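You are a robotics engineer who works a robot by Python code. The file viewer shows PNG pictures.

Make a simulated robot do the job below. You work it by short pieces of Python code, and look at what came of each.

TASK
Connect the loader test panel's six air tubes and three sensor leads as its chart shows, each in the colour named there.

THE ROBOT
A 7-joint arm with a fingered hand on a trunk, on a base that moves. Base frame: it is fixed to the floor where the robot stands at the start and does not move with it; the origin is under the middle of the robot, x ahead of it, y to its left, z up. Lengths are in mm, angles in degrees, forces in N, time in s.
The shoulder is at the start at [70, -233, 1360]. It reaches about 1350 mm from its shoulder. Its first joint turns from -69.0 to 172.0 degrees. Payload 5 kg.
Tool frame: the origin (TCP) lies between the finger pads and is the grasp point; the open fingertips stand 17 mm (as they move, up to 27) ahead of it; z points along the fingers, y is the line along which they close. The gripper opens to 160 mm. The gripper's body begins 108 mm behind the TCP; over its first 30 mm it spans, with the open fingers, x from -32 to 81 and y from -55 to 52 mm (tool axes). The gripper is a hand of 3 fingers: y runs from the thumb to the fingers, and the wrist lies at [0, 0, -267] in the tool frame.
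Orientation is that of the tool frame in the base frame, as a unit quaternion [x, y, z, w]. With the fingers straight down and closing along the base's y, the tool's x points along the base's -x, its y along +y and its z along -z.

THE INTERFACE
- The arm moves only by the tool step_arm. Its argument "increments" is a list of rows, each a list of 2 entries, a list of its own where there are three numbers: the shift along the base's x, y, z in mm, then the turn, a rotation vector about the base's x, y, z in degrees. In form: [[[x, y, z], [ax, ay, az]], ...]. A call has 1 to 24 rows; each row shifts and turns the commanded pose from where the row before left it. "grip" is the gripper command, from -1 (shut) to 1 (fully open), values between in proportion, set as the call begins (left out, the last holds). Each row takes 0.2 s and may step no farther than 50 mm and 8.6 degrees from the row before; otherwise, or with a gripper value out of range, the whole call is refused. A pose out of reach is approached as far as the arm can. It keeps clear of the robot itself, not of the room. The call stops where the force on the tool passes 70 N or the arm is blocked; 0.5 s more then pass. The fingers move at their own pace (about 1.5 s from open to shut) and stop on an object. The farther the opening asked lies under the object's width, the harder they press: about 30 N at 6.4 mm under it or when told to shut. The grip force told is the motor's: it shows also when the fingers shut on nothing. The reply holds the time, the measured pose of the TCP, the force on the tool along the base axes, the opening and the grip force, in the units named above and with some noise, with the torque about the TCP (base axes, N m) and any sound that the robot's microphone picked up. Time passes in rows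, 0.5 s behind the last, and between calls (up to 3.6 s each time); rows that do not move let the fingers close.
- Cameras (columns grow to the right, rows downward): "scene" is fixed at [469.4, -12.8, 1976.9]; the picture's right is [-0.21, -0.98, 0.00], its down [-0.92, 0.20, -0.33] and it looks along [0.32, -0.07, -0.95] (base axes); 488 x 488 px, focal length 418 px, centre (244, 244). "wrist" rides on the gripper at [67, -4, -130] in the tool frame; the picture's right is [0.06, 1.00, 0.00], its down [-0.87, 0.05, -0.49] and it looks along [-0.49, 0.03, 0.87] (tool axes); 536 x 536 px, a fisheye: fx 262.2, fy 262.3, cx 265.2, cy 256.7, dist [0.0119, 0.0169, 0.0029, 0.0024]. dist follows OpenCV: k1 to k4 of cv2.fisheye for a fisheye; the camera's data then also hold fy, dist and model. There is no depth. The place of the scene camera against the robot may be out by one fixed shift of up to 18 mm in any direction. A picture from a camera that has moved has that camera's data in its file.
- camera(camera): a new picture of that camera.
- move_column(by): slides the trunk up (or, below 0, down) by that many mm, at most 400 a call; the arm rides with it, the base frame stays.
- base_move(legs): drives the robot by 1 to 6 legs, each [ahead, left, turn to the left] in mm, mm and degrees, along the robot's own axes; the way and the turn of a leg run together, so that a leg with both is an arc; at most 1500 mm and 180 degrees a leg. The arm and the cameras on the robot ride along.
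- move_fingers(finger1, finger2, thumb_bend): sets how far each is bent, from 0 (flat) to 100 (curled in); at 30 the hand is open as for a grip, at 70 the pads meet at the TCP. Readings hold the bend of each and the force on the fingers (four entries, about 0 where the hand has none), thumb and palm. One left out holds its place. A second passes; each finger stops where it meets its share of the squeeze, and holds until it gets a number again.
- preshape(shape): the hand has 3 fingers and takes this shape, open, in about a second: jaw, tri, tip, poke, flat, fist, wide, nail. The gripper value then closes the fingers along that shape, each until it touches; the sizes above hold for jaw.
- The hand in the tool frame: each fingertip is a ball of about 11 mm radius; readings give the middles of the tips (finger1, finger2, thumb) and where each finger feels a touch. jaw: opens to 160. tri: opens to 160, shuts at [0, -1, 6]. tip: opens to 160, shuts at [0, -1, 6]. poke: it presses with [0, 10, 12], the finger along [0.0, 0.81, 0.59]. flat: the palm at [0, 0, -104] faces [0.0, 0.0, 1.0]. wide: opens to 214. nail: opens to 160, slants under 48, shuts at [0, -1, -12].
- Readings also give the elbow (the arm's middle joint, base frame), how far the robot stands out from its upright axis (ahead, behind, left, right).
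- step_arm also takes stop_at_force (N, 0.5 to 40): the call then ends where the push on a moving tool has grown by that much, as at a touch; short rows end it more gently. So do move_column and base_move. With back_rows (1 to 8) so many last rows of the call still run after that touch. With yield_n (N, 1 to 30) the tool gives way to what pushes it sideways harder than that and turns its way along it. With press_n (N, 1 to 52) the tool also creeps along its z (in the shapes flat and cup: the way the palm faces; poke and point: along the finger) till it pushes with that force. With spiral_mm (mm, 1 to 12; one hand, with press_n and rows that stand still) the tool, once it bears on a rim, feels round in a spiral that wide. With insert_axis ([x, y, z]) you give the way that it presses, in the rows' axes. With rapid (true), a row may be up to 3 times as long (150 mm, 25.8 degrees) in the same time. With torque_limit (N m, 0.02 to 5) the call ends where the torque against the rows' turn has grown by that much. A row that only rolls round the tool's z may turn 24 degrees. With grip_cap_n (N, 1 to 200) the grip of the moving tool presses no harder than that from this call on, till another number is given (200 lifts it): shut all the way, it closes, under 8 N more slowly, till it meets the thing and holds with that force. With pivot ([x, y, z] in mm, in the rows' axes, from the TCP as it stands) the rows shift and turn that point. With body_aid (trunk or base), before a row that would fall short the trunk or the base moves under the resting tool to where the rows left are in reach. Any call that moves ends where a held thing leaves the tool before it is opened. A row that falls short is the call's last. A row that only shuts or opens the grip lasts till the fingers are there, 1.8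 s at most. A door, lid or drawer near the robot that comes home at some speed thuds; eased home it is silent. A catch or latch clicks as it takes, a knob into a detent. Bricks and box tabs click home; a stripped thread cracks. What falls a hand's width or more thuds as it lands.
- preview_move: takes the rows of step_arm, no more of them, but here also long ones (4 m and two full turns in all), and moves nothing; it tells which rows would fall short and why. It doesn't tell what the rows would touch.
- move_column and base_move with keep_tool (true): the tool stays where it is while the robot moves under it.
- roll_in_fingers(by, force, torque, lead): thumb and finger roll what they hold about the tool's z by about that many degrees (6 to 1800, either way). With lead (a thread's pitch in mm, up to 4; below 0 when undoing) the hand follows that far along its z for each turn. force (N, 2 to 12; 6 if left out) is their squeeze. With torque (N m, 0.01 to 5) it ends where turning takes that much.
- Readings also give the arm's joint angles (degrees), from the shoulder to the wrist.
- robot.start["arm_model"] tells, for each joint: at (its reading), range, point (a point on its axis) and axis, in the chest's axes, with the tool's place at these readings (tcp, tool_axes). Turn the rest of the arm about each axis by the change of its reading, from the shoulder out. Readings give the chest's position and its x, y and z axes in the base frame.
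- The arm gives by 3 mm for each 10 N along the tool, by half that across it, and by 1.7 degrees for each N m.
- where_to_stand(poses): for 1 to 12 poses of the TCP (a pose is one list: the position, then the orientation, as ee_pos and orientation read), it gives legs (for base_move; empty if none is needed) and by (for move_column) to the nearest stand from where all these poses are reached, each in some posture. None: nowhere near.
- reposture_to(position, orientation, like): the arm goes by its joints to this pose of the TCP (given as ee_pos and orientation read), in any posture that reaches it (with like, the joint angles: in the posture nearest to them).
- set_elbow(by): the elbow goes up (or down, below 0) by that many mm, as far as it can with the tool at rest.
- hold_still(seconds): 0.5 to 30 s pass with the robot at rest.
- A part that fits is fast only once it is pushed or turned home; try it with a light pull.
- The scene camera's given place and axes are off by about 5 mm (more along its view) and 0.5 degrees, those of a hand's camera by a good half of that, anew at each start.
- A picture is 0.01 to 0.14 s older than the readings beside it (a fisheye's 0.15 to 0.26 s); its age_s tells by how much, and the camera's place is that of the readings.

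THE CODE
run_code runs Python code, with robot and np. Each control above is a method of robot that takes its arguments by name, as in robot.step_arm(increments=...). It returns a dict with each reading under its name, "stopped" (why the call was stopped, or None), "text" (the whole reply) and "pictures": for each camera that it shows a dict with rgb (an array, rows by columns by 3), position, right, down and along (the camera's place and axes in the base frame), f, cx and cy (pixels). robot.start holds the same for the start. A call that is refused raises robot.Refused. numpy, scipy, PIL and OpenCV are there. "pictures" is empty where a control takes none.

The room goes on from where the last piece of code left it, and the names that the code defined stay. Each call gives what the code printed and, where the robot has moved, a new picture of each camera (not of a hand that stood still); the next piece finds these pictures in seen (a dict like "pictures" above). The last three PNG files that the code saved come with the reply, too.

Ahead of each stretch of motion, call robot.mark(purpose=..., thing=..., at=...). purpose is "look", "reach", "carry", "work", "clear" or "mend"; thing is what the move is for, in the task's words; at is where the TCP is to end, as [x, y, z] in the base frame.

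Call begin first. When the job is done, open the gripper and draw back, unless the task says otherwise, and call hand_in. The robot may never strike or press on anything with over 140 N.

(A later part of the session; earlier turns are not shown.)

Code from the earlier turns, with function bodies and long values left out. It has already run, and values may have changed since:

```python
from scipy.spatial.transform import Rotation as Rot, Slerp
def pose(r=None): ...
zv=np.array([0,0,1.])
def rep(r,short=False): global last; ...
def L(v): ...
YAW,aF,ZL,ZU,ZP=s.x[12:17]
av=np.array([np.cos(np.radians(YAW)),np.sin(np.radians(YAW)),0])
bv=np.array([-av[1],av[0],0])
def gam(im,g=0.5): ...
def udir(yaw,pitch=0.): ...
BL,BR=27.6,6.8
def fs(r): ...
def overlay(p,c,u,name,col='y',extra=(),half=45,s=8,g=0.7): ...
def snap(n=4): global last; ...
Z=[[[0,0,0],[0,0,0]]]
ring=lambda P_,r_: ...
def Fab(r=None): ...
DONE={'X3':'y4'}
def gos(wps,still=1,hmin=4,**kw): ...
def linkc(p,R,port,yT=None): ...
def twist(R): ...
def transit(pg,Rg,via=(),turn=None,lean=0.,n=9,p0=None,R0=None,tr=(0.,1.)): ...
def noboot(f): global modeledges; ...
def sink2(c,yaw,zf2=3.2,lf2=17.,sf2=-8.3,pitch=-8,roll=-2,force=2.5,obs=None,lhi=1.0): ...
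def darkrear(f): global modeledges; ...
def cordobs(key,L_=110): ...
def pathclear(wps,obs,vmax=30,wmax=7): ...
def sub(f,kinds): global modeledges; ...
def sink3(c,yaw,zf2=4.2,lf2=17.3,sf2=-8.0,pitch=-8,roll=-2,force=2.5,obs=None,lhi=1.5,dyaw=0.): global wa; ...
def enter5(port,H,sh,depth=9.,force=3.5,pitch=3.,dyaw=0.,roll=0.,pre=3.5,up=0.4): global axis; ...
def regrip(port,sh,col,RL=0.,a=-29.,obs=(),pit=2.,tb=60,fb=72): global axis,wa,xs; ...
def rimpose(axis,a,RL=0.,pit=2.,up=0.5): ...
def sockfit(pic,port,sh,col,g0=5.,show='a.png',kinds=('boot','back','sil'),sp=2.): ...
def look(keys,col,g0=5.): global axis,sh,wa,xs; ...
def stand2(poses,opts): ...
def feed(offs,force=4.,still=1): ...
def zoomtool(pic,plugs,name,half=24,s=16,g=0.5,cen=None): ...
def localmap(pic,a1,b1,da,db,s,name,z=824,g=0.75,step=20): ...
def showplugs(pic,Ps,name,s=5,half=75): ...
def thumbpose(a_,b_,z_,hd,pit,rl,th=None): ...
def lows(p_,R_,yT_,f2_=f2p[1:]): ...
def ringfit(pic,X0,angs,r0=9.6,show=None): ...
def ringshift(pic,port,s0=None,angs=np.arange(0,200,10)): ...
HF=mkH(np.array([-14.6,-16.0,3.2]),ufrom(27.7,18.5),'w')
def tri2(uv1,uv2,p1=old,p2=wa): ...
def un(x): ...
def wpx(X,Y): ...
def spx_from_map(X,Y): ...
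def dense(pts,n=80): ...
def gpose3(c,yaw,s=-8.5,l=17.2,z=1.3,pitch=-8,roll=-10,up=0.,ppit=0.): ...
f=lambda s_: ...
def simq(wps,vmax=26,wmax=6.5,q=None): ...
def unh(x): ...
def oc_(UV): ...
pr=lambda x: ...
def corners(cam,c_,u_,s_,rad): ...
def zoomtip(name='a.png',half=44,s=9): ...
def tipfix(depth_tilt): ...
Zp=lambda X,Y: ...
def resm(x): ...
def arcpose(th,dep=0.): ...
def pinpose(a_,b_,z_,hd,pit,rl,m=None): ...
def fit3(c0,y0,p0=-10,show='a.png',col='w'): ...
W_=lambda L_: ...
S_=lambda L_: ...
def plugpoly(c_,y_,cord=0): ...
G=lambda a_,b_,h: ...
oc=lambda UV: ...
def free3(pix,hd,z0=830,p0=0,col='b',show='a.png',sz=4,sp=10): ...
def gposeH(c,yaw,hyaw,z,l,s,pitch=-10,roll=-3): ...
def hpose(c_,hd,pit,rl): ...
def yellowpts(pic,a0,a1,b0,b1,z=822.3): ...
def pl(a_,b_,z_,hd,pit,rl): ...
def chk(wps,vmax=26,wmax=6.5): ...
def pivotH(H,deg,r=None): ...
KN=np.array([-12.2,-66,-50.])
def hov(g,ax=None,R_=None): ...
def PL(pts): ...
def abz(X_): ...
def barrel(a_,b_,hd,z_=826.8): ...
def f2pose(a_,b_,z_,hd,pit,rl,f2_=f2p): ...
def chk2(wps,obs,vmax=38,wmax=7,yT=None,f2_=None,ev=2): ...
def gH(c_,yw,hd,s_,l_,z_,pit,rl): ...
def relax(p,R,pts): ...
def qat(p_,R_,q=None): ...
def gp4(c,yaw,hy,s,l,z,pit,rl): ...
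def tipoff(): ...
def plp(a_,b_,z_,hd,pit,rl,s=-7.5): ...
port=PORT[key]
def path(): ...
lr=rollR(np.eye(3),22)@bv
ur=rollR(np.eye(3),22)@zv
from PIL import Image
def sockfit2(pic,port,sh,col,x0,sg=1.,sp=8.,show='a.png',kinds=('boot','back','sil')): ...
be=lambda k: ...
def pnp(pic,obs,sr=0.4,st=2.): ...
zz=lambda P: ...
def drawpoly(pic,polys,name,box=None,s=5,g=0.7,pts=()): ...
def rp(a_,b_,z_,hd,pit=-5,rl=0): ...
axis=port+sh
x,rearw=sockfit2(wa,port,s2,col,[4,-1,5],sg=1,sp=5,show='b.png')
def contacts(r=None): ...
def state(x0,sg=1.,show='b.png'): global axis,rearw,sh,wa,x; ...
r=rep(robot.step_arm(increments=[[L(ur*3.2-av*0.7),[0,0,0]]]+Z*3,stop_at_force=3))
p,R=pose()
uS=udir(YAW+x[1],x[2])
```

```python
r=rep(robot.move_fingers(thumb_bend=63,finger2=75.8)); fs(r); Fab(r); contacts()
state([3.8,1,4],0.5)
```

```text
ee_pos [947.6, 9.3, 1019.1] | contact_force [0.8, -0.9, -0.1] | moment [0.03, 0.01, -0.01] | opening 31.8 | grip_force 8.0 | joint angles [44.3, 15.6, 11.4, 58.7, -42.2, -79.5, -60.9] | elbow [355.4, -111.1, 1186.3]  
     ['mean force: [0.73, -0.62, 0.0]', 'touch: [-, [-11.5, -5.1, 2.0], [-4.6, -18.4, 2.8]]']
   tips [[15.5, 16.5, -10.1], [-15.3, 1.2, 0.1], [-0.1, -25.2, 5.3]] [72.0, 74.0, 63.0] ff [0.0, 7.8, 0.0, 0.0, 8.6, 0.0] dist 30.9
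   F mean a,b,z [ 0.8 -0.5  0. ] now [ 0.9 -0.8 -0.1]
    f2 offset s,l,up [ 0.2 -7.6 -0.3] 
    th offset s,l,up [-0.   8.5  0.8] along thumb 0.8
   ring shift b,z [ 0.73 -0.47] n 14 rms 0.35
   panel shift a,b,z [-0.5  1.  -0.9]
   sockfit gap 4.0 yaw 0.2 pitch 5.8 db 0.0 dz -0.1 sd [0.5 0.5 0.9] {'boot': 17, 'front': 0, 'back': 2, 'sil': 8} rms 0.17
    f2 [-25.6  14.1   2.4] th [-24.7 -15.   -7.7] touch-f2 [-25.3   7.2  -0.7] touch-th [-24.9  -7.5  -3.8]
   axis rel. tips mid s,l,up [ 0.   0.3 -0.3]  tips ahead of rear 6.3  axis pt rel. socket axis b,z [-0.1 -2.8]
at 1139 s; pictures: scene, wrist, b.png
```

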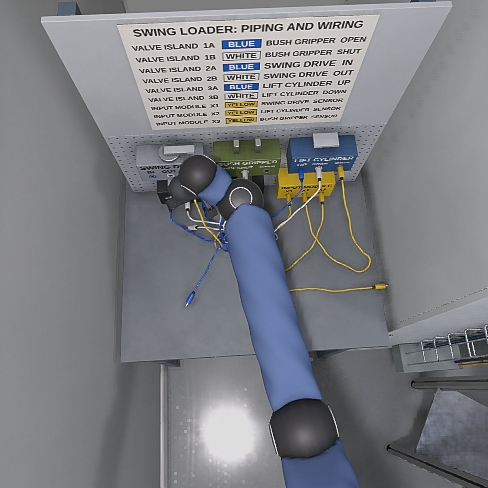

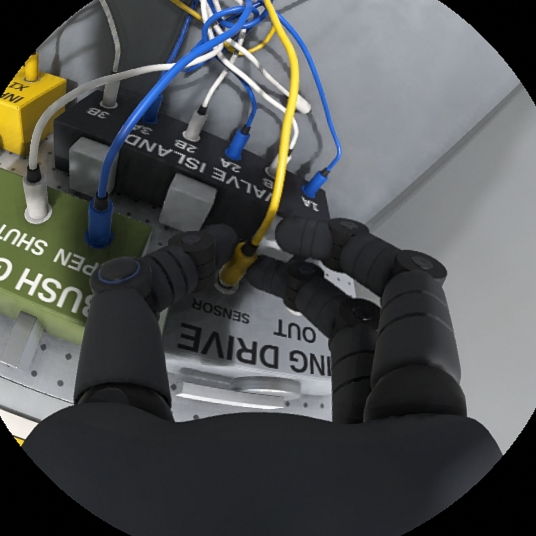

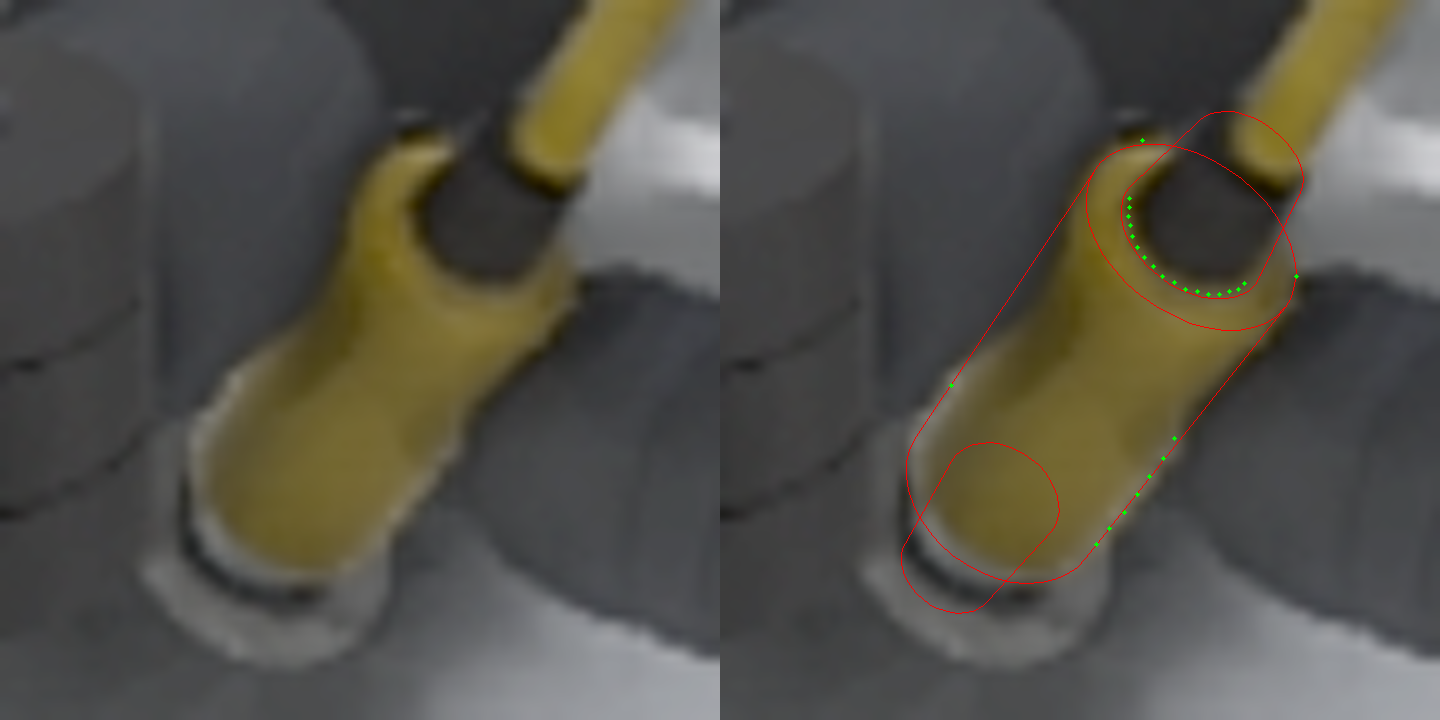

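```python
r=rep(robot.move_fingers(thumb_bend=65.5,finger2=79)); fs(r); Fab(r); contacts()
state([3.9,0,4],0.5)
```

```text
ee_pos [948.6, 6.8, 1021.2] | contact_force [2.1, -2.6, -0.8] | moment [0.0, -0.01, -0.08] | opening 29.0 | grip_force 16.2 | joint angles [44.3, 15.6, 11.3, 58.7, -42.1, -79.5, -60.8] | elbow [355.4, -111.1, 1186.3]  
     ['mean force: [0.87, -1.42, -0.1]', 'touch: [-, [-10.9, -3.4, 0.2], [-4.2, -14.9, 4.4]]']
   tips [[15.5, 16.5, -10.1], [-15.3, 3.1, -2.4], [-0.2, -22.1, 6.1]] [72.0, 74.0, 66.0] ff [0.1, 14.4, 0.0, 0.0, 16.8, 0.1] dist 30.6
   F mean a,b,z [ 1.1 -1.3 -0.1] now [ 2.5 -2.3 -0.8]
    f2 offset s,l,up [-0.  -8.2 -1. ] 
    th offset s,l,up [-0.4  8.4 -0.2] along thumb 1.7
   ring shift b,z [-0.28 -0.29] n 14 rms 0.23
   panel shift a,b,z [-0.5  0.7 -1.1]
   sockfit gap 3.8 yaw -2.6 pitch 8.2 db 0.0 dz 0.0 sd [0.5 0.6 1. ] {'boot': 12, 'front': 0, 'back': 0, 'sil': 13} rms 0.59
    f2 [-27.   15.7   4.5] th [-25.4 -11.8  -8.7] touch-f2 [-26.8   8.4   0.5] touch-th [-25.9  -4.   -5.8]
   axis rel. tips mid s,l,up [ 0.2 -1.3 -1.5]  tips ahead of rear 5.2  axis pt rel. socket axis b,z [ 1.3 -4. ]
at 1140 s; pictures: scene, wrist, b.png
```

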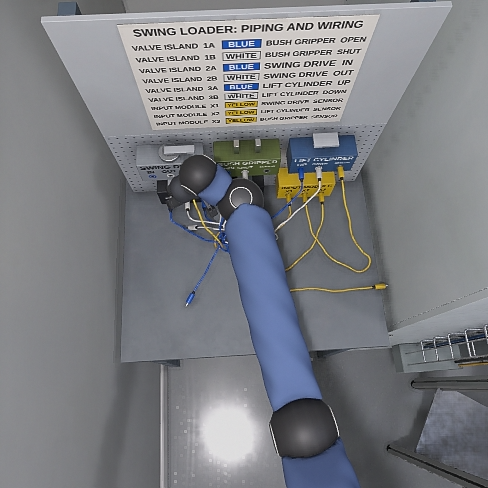

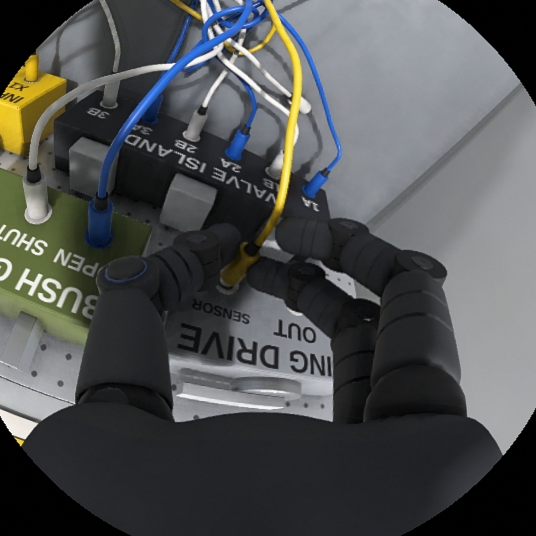

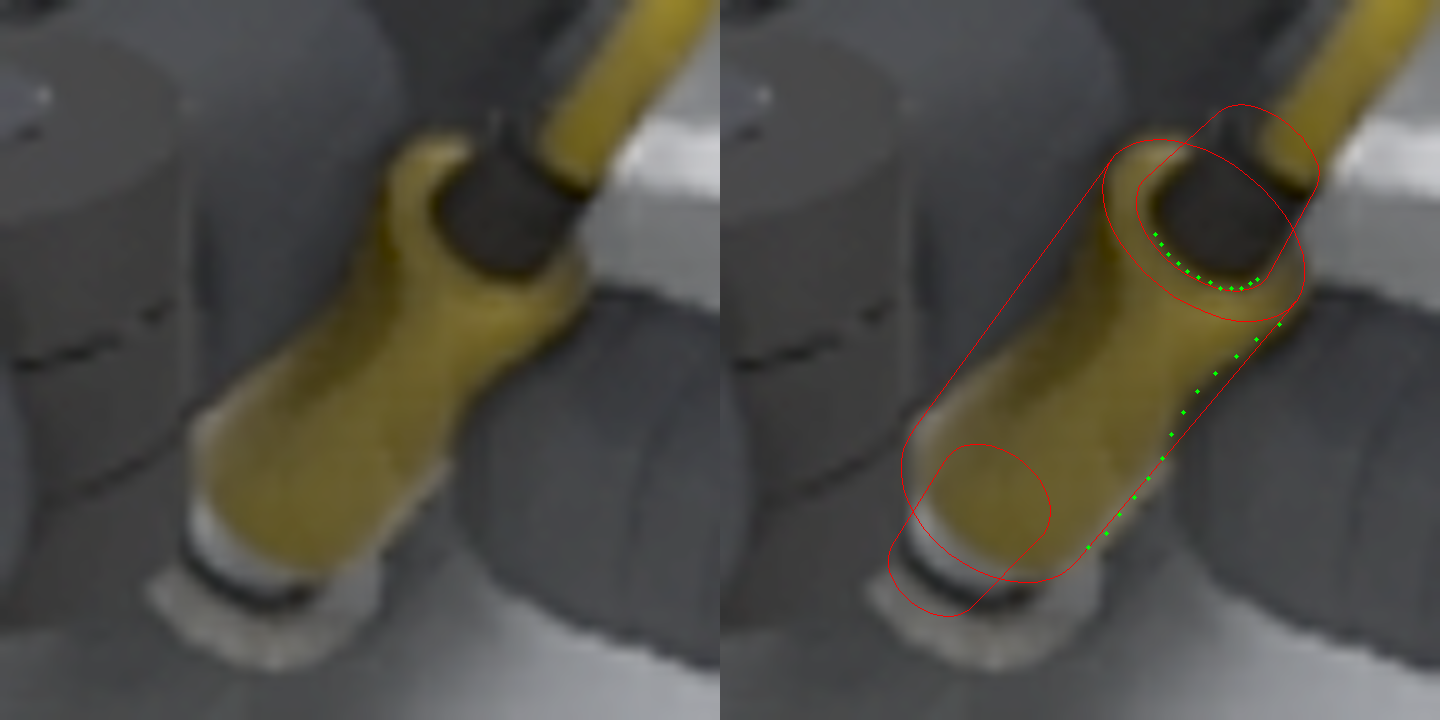

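```python
r=feed([(1.2,-2.3,2.7,0)],force=8,still=3); contacts()
state([3.9,0,0],0.7)
```

```text
hand clear {'f1': 49.4, 'f2': 14.7, 'th': 11.4, 'body': 43.5}
   link 17.1
ee_pos [947.8, 4.5, 1020.6] | contact_force [-2.1, -1.1, -2.2] | moment [0.04, 0.03, -0.05] | opening 28.2 | grip_force 16.3 | joint angles [44.5, 15.6, 11.7, 58.6, -42.4, -79.7, -60.8] | elbow [356.9, -111.2, 1186.1]  
     ['mean force: [-2.24, -1.29, -1.96]', 'touch: [-, [-11.2, -2.0, 1.0], [-4.9, -14.2, 4.2]]', "joints allow a turn about the tool's z of: [360.0, -220.0]"]
   tips [[15.5, 16.5, -10.1], [-14.9, 4.1, -1.6], [-0.3, -20.8, 5.8]] [72.0, 74.0, 67.0] ff [0.0, 15.2, 0.0, 0.0, 17.7, 0.0] dist 29.8
   F mean a,b,z [-2.  -1.6 -2. ] now [-1.9 -1.4 -2.2]
   dist 29.8  f2 touch offset [ 3.7 -6.1  2.6] 7.6  thumb offset [-4.6  6.6 -1.6]
    f2 offset s,l,up [ 0.4 -7.5 -1. ] 
    th offset s,l,up [0.4 8.2 0.1] along thumb 1.5
   ring shift b,z [-0.6   1.15] n 13 rms 0.21
   panel shift a,b,z [ 0.1  0.3 -0.4]
   sockfit gap 4.0 yaw -3.4 pitch 4.4 db 0.2 dz 0.1 sd [0.7 0.7 1.2] {'boot': 17, 'front': 0, 'back': 0, 'sil': 7} rms 0.26
    f2 [-26.6  14.8   5.2] th [-25.1 -12.4  -6.8] touch-f2 [-26.1   8.2   1.5] touch-th [-24.8  -4.9  -3.7]
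   axis rel. tips mid s,l,up [ 0.1  0.2 -1.4]  tips ahead of rear 5.8  axis pt rel. socket axis b,z [ 1.9 -2. ]
at 1141 s; pictures: scene, wrist, b.png
```

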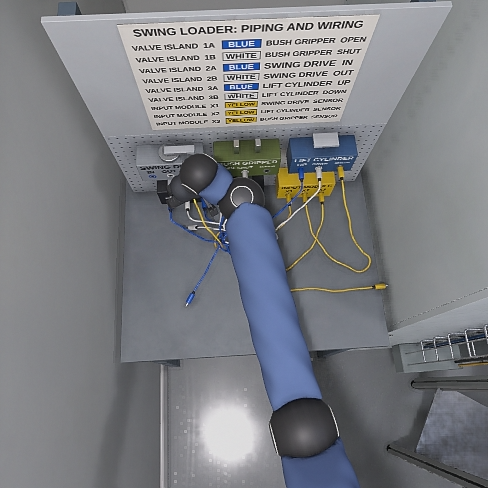

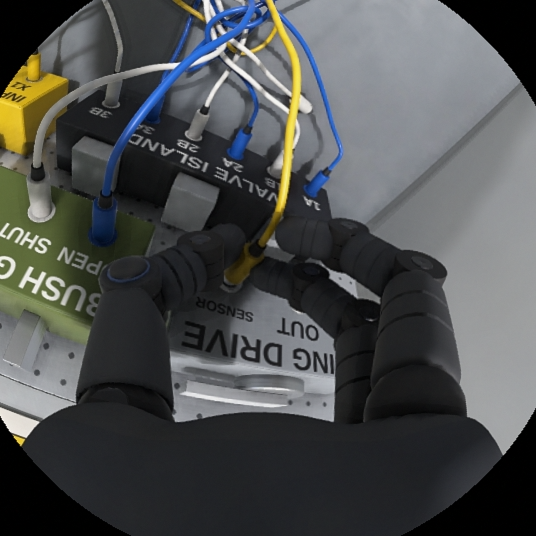

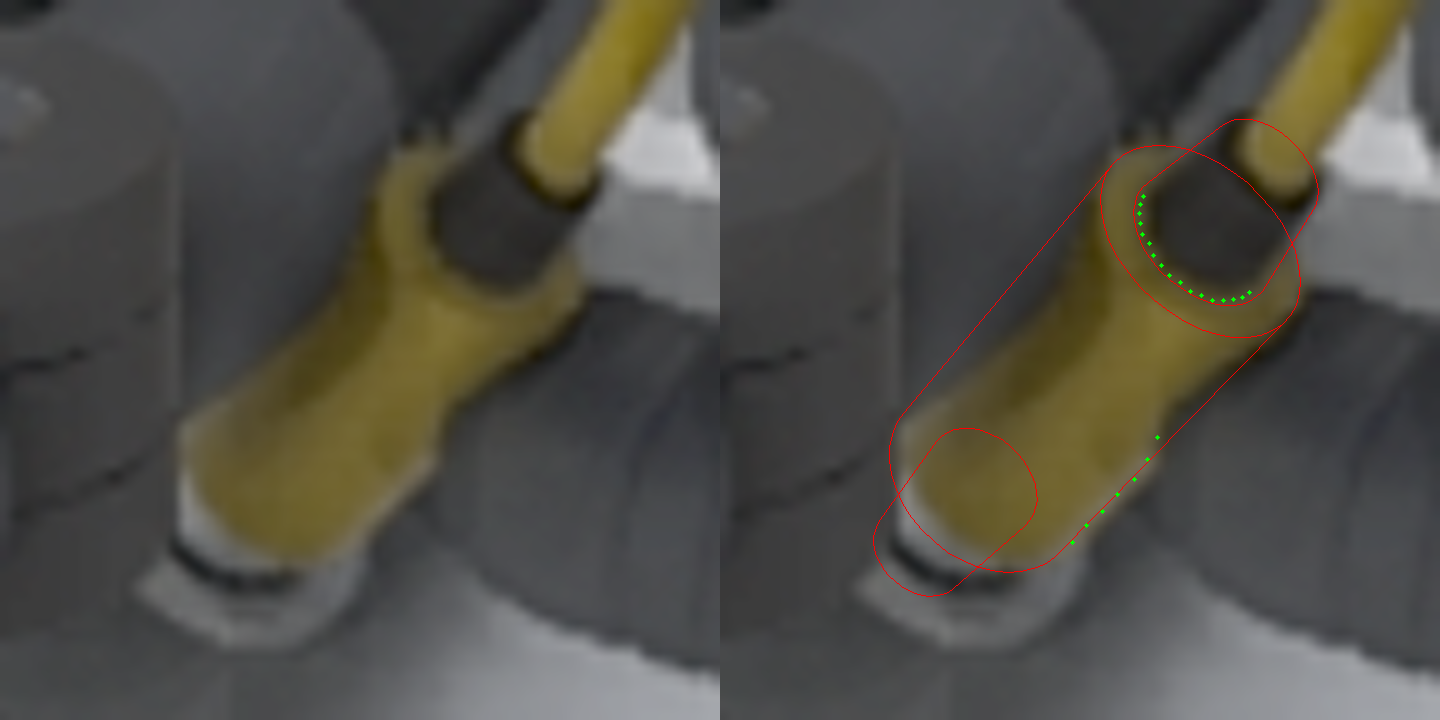

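```python
def about(pt,dyaw,dpit,d=(0,0,0),n=1):
    """rows that turn the hand about the point pt (yaw left +, pitch up +) and shift it by d (a,b,z)"""
    p,R=pose(); rows=[]; pp=p; Qp=Rot.identity()
    for k in range(1,n+1):
        Q_=Rot.from_rotvec(zv*np.radians(dyaw*k/n))*Rot.from_rotvec(-bv*np.radians(dpit*k/n))
        p2=pt+Q_.apply(p-pt)+(av*d[0]+bv*d[1]+zv*d[2])*k/n
        rows.append([L(p2-pp),L((Q_*Qp.inv()).as_rotvec(degrees=True))]); pp,Qp=p2,Q_
    return rows,pp,Qp.as_matrix()@R
rows,p2,R2_=about(axis+av*2,3.0,-3.5,(0.3,-1.0,-0.6),2)
print('link now/after/after push',[round(linkc(a,b,port),1) for a,b in (pose(),(p2,R2_),(p2+av*5,R2_))],[round((axis-(a+b@KN))@av,1) for a,b in (pose(),(p2,R2_))])
r=rep(robot.step_arm(increments=rows+Z*3,stop_at_force=8)); fs(r); Fab(r); contacts()
state([4,0,0],0.7)
```

```text
link now/after/after push [np.float64(17.1), np.float64(12.4), np.float64(7.4)] [np.float64(15.5), np.float64(9.1)]
ee_pos [947.3, 3.4, 1025.7] | contact_force [-0.7, -1.8, -1.7] | moment [0.0, 0.06, -0.02] | opening 28.1 | grip_force 15.9 | joint angles [47.3, 14.9, 15.8, 54.4, -46.3, -82.5, -63.2] | elbow [369.3, -98.4, 1203.4]  
     ['mean force: [-1.46, -1.4, -2.04]', 'touch: [-, [-10.1, -2.4, 1.3], [-5.1, -13.6, 2.9]]', "joints allow a turn about the tool's z of: [360.0, -210.0]"]
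   tips [[15.5, 16.5, -10.1], [-14.9, 4.1, -1.6], [-0.3, -20.8, 5.8]] [72.0, 74.0, 67.0] ff [0.0, 15.1, 0.0, 0.1, 17.3, 0.0] dist 29.8
   F mean a,b,z [-1.2 -1.6 -2. ] now [-0.4 -1.9 -1.7]
    f2 offset s,l,up [-0.2 -8.5 -1.3] 
    th offset s,l,up [-0.1  9.1  1.1] along thumb 0.6
   ring shift b,z [0.13 0.05] n 12 rms 0.13
   panel shift a,b,z [ 0.1  0.4 -0.3]
   sockfit gap 4.1 yaw -0.1 pitch -0.3 db 0.0 dz 0.0 sd [0.6 0.6 1.1] {'boot': 14, 'front': 0, 'back': 1, 'sil': 7} rms 0.25
    f2 [-27.3  12.3   7.9] th [-25.2 -14.8  -4.3] touch-f2 [-27.3   4.9   3.5] touch-th [-25.5  -6.8   0.1]
   axis rel. tips mid s,l,up [ 0.1  0.6 -2. ]  tips ahead of rear 5.4  axis pt rel. socket axis b,z [0.1 0.2]
at 1142 s; pictures: scene, wrist, b.png
```

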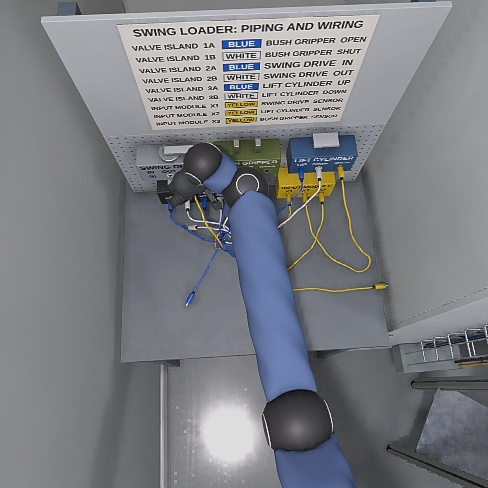

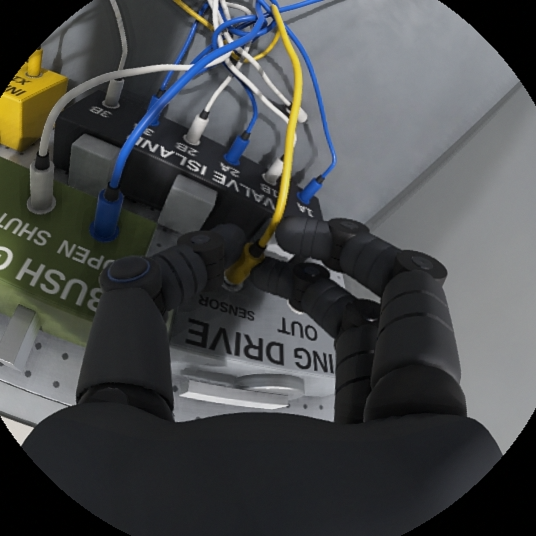

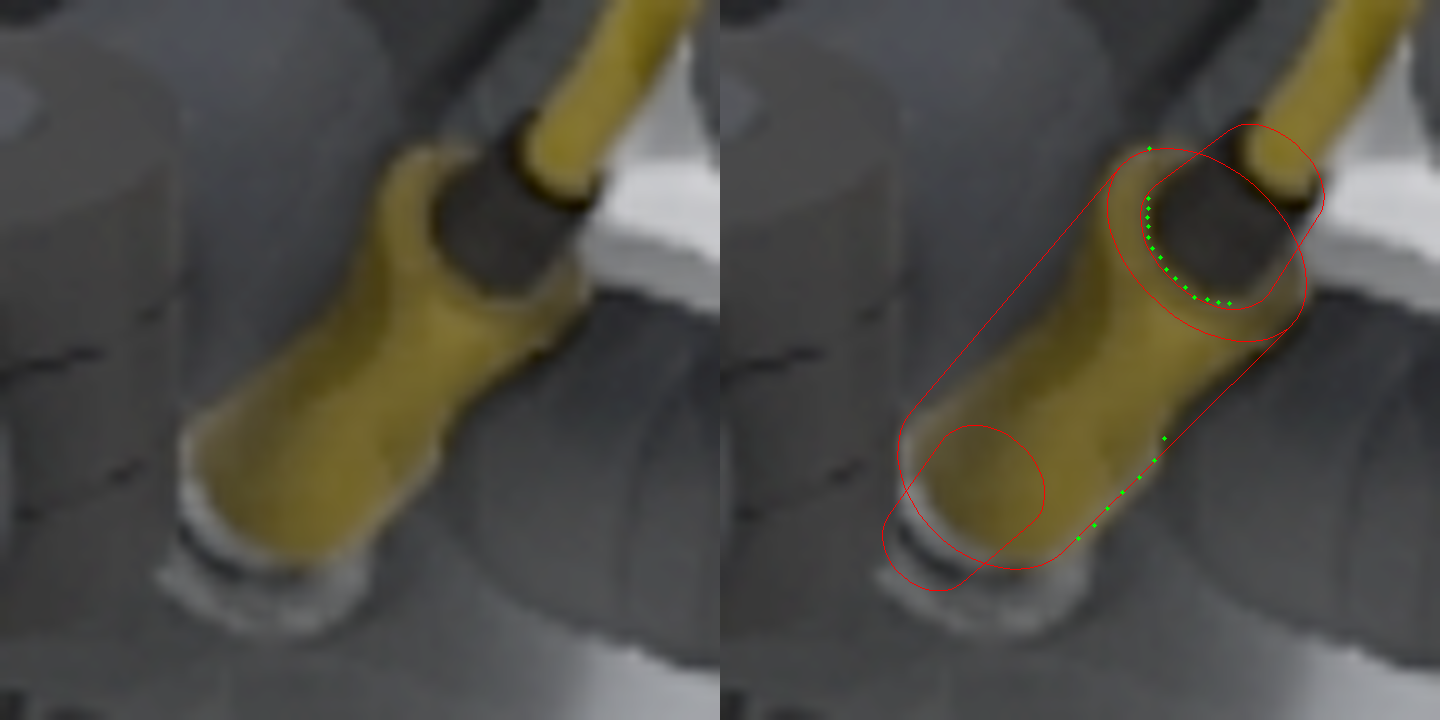

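```python
r=feed([(3,-0.4,-0.5,0),(6,-0.6,-0.8,0),(8,-0.6,-0.8,0)],force=20,still=2); contacts()
state([2,0,0],3)
```

```text
hand clear {'f1': 41.9, 'f2': 7.9, 'th': -2.2, 'body': 30.6}
   link 4.8
ee_pos [956.4, 3.3, 1023.8] | contact_force [0.3, 3.0, 1.2] | moment [-0.03, -0.03, 0.07] | opening 32.9 | grip_force 6.7 | joint angles [47.9, 15.7, 14.2, 52.7, -45.2, -80.7, -63.6] | elbow [376.6, -108.2, 1212.7]  
     ['mean force: [-4.37, 2.22, 0.07]', 'touch: [-, [-11.3, -7.2, 2.2], [-4.5, -18.0, 4.4]]', "joints allow a turn about the tool's z of: [360.0, -210.0]", 'heard: snap']
   tips [[14.4, 17.1, -8.6], [-15.0, -0.8, -3.9], [0.3, -27.2, 3.6]] [71.0, 76.0, 61.0] ff [0.1, 8.0, 0.0, 0.0, 5.2, 0.0] dist 31.4
   F mean a,b,z [-4.6  1.6  0.1] now [-0.1  3.   1.2]
   dist 31.4  f2 touch offset [ 3.7 -6.4  6.1] 9.6  thumb offset [-4.8  9.2  0.8]
    f2 offset s,l,up [ 1.7 -8.5 -4.1] 
    th offset s,l,up [ 0.2 10.  -3. ] along thumb 4.9
   ring shift b,z [-0.79  0.87] n 9 rms 0.88
   panel shift a,b,z [ 0.6 -0.1  0.1]
   sockfit gap -0.8 yaw 7.3 pitch 3.3 db -0.3 dz -0.1 sd [0.9 1.3 1.7] {'boot': 17, 'front': 0, 'back': 5, 'sil': 3} rms 0.21
    f2 [-17.4   9.7   8.3] th [-14.9 -19.1  -4.2] touch-f2 [-15.5   3.4   1.3] touch-th [-15.2  -8.7  -3.2]
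   axis rel. tips mid s,l,up [ 0.1  0.7 -3.8]  tips ahead of rear 10.4  axis pt rel. socket axis b,z [-2.7 -1.2]
at 1144 s; pictures: scene, wrist, b.png
```

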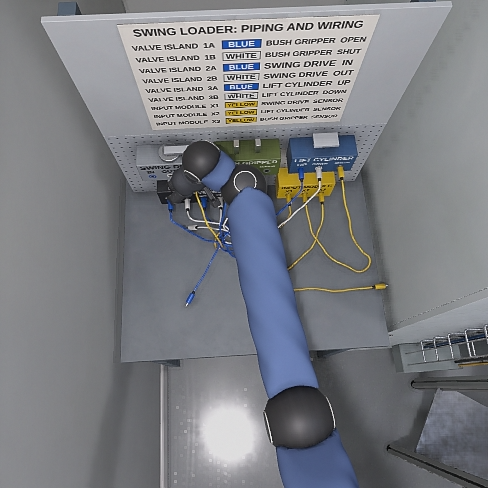

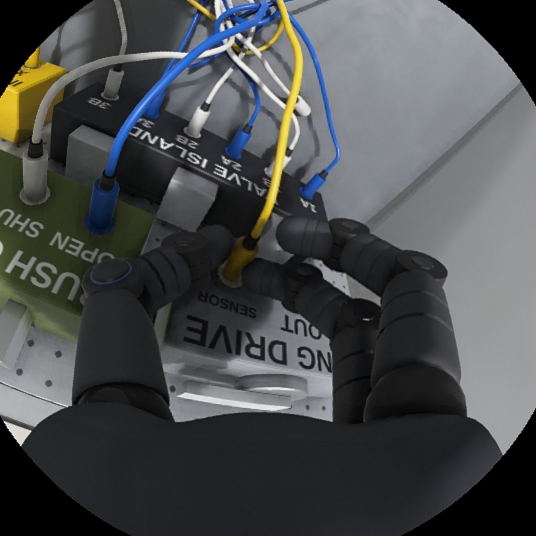

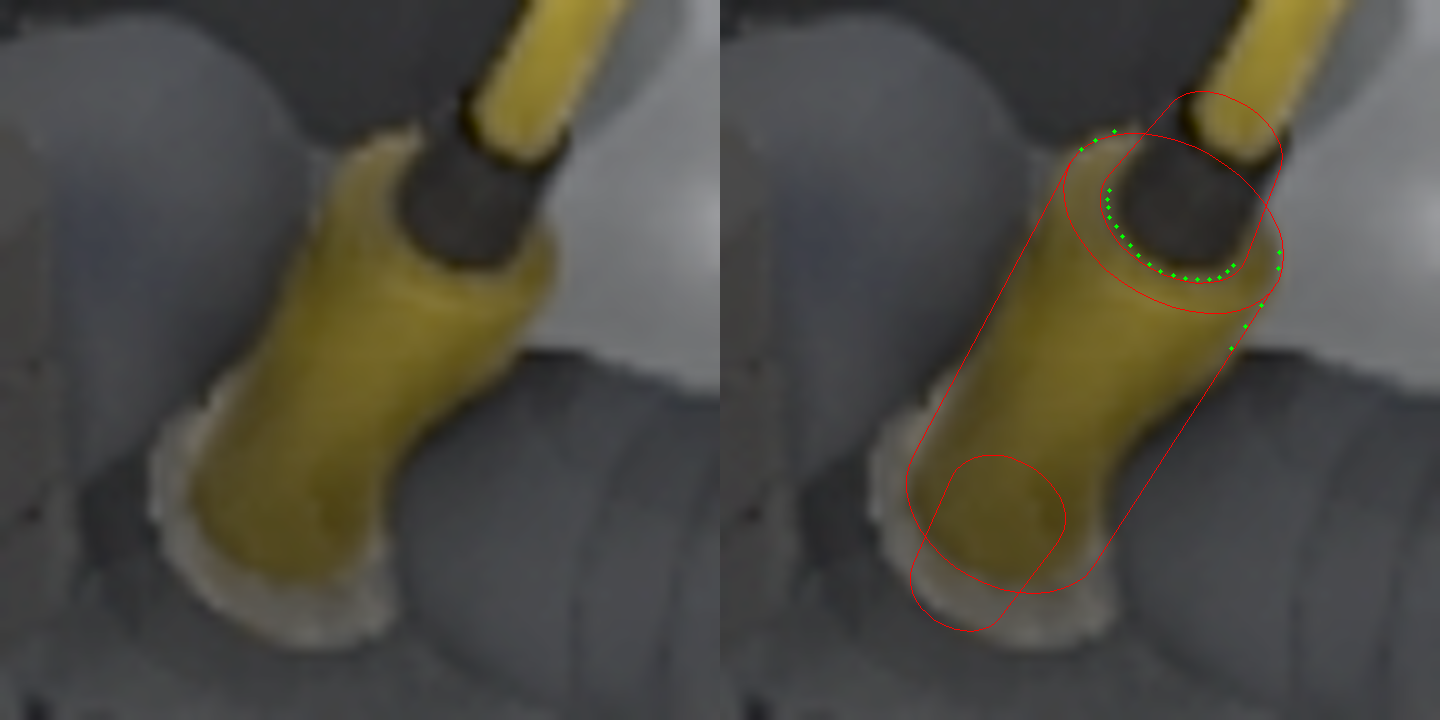

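```python
robot.mark(purpose='work',thing='light pull on yellow lead in SWING DRIVE SENSOR',at=L(pose()[0]-av*4))
r=rep(robot.step_arm(increments=[[L(-av*2+bv*0.8),[0,0,0]],[L(-av*2),[0,0,0]]]+Z*2,stop_at_force=7)); fs(r); Fab(r); contacts()
state([0,3,1],3)
```

```text
ee_pos [954.5, 3.9, 1024.6] | contact_force [6.4, 1.5, -0.7] | moment [0.0, 0.04, 0.07] | opening 31.9 | grip_force 7.9 | joint angles [47.6, 15.4, 14.7, 53.6, -45.6, -81.3, -63.4] | elbow [375.8, -103.6, 1209.6]  
     ['mean force: [6.43, 1.31, -0.79]', 'touch: [-, [-9.7, -4.5, 4.0], [-4.2, -16.0, 4.7]]', "joints allow a turn about the tool's z of: [360.0, -210.0]"]
   tips [[14.4, 17.1, -8.6], [-15.0, 1.6, -4.0], [0.4, -25.1, 5.1]] [71.0, 75.0, 64.0] ff [0.0, 9.6, 0.0, 0.1, 6.6, 0.1] dist 32.1
   F mean a,b,z [ 6.2  2.2 -0.8] now [ 6.1  2.4 -0.7]
    f2 offset s,l,up [ 0.8 -9.5 -6.3] 
    th offset s,l,up [-0.3 10.  -1.9] along thumb 3.7
   ring shift b,z [ 0.78 -1.54] n 16 rms 0.31
   panel shift a,b,z [-0.2  0.3 -0.8]
   sockfit gap -0.3 yaw 0.0 pitch 2.6 db -2.8 dz -0.1 sd [0.8 1.3 1.5] {'boot': 17, 'front': 0, 'back': 5, 'sil': 9} rms 0.34
    f2 [-20.2  11.1   9.5] th [-17.2 -17.6  -4.6] touch-f2 [-19.2   4.7   0.1] touch-th [-17.9  -7.7  -2.6]
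   axis rel. tips mid s,l,up [ 0.2 -0.9 -3.3]  tips ahead of rear 8.7  axis pt rel. socket axis b,z [-2.8 -1. ]
at 1145 s; pictures: scene, wrist, b.png
```

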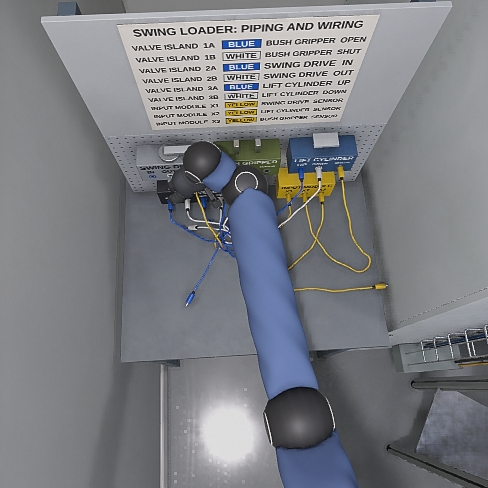

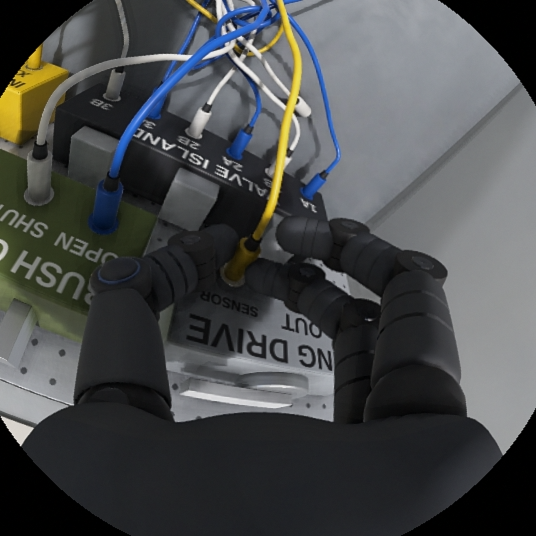

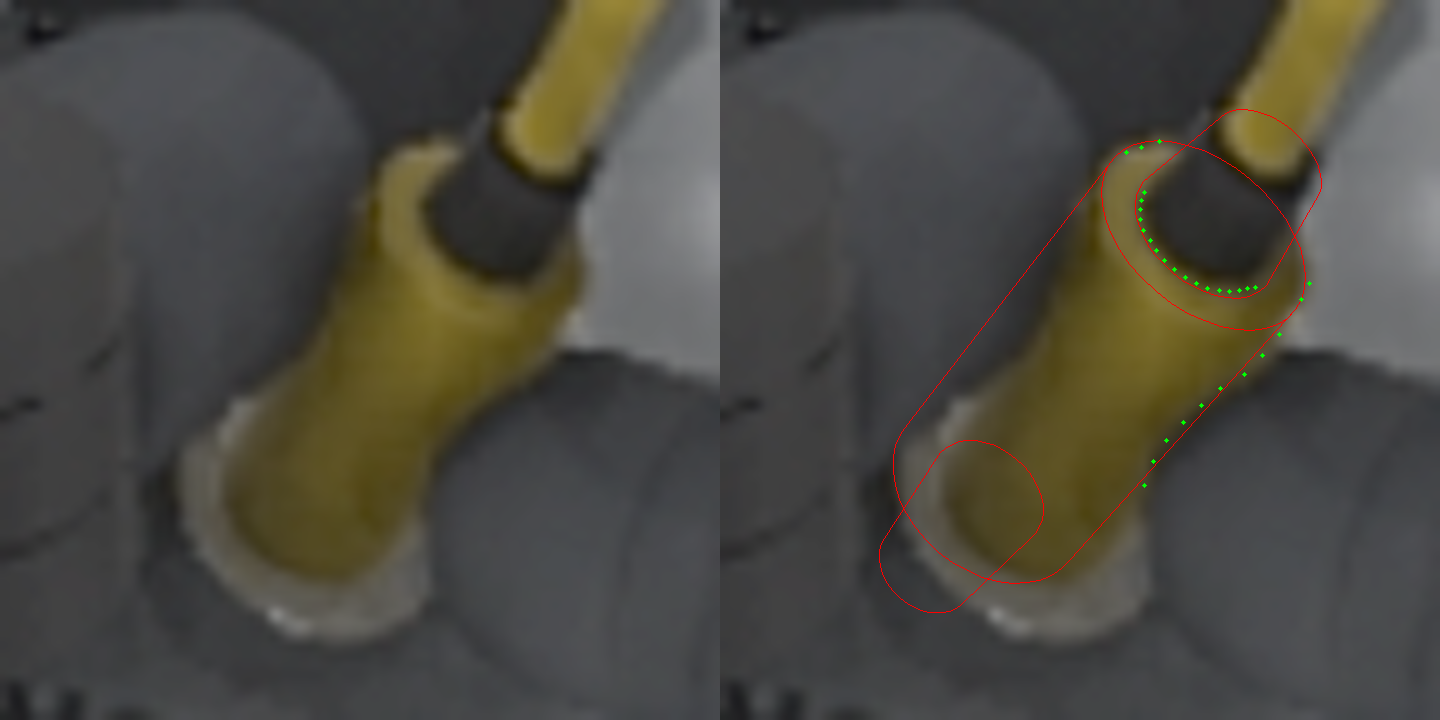

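```python
p,R=pose(); DONE['SS']='y'
wps=[(p+ur*9-av*2,R),(p+ur*24+lr*2-av*12,R),(p+ur*30+lr*22-av*42,R)]
robot.mark(purpose='clear',thing='yellow lead plug in SWING DRIVE SENSOR',at=L(wps[-1][0]))
r=rep(robot.move_fingers(thumb_bend=60.5,finger2=73)); fs(r); Fab(r)
wS1=wa=snap(6); overlay(wa,axis-av*(BL/2),av,'b.png','y',extra=[ring(axis,9.6)])
r=gos(wps,still=3,vmax=22,hmin=-3); fs(r); Fab(r)
wS2=wa=snap(6)
Image.fromarray(gam(wS2['rgb'],0.8)).resize((1340,1340),Image.LANCZOS).save('a.png')
Image.fromarray(gam(wS1['rgb'],0.8)).resize((1340,1340),Image.LANCZOS).save('c.png')
```

```text
ee_pos [952.8, 3.1, 1024.2] | contact_force [0.2, 0.0, 0.6] | moment [0.01, 0.01, 0.01] | opening 38.5 | grip_force 0.3 | joint angles [47.5, 15.4, 14.8, 53.7, -45.6, -81.4, -63.3] | elbow [372.0, -104.9, 1205.9]  
     ['mean force: [1.26, 0.52, -0.03]', 'touch: [-, [-10.7, -3.8, 4.7], -]']
   tips [[14.4, 17.1, -8.6], [-14.7, 5.6, 2.8], [0.0, -33.7, 4.4]] [71.0, 73.0, 60.0] ff [0.0, 0.5, 0.0, 0.0, 0.0, 0.0] dist 42.0
   F mean a,b,z [ 1.2  0.7 -0. ] now [0.2 0.  0.6]
sim end q [ 46.  11.  22.  63. -51. -90. -61.] min margin 25 min clear 45 rows 5
   hand clear start -2 min -2 end 38
ee_pos [914.5, 18.1, 1061.3] | contact_force [-0.4, 0.0, -0.4] | moment [0.0, 0.01, -0.03] | opening 38.1 | grip_force 0.1 | joint angles [45.6, 10.3, 21.8, 63.5, -51.3, -91.0, -61.0] | elbow [353.7, -65.6, 1184.4]  
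     ['mean force: [-0.17, 0.06, 0.22]', "joints allow a turn about the tool's z of: [360.0, -160.0]"]
   tips [[14.4, 17.1, -8.6], [-15.3, 4.8, 1.6], [0.1, -31.3, 4.8]] [71.0, 73.0, 60.0] ff [0.0, 0.0, 0.0, 0.0, 0.0, 0.0] dist 39.4
   F mean a,b,z [-0.2  0.   0.2] now [-0.4 -0.1 -0.4]
at 1148 s; pictures: scene, wrist, b.png, a.png, c.png
```

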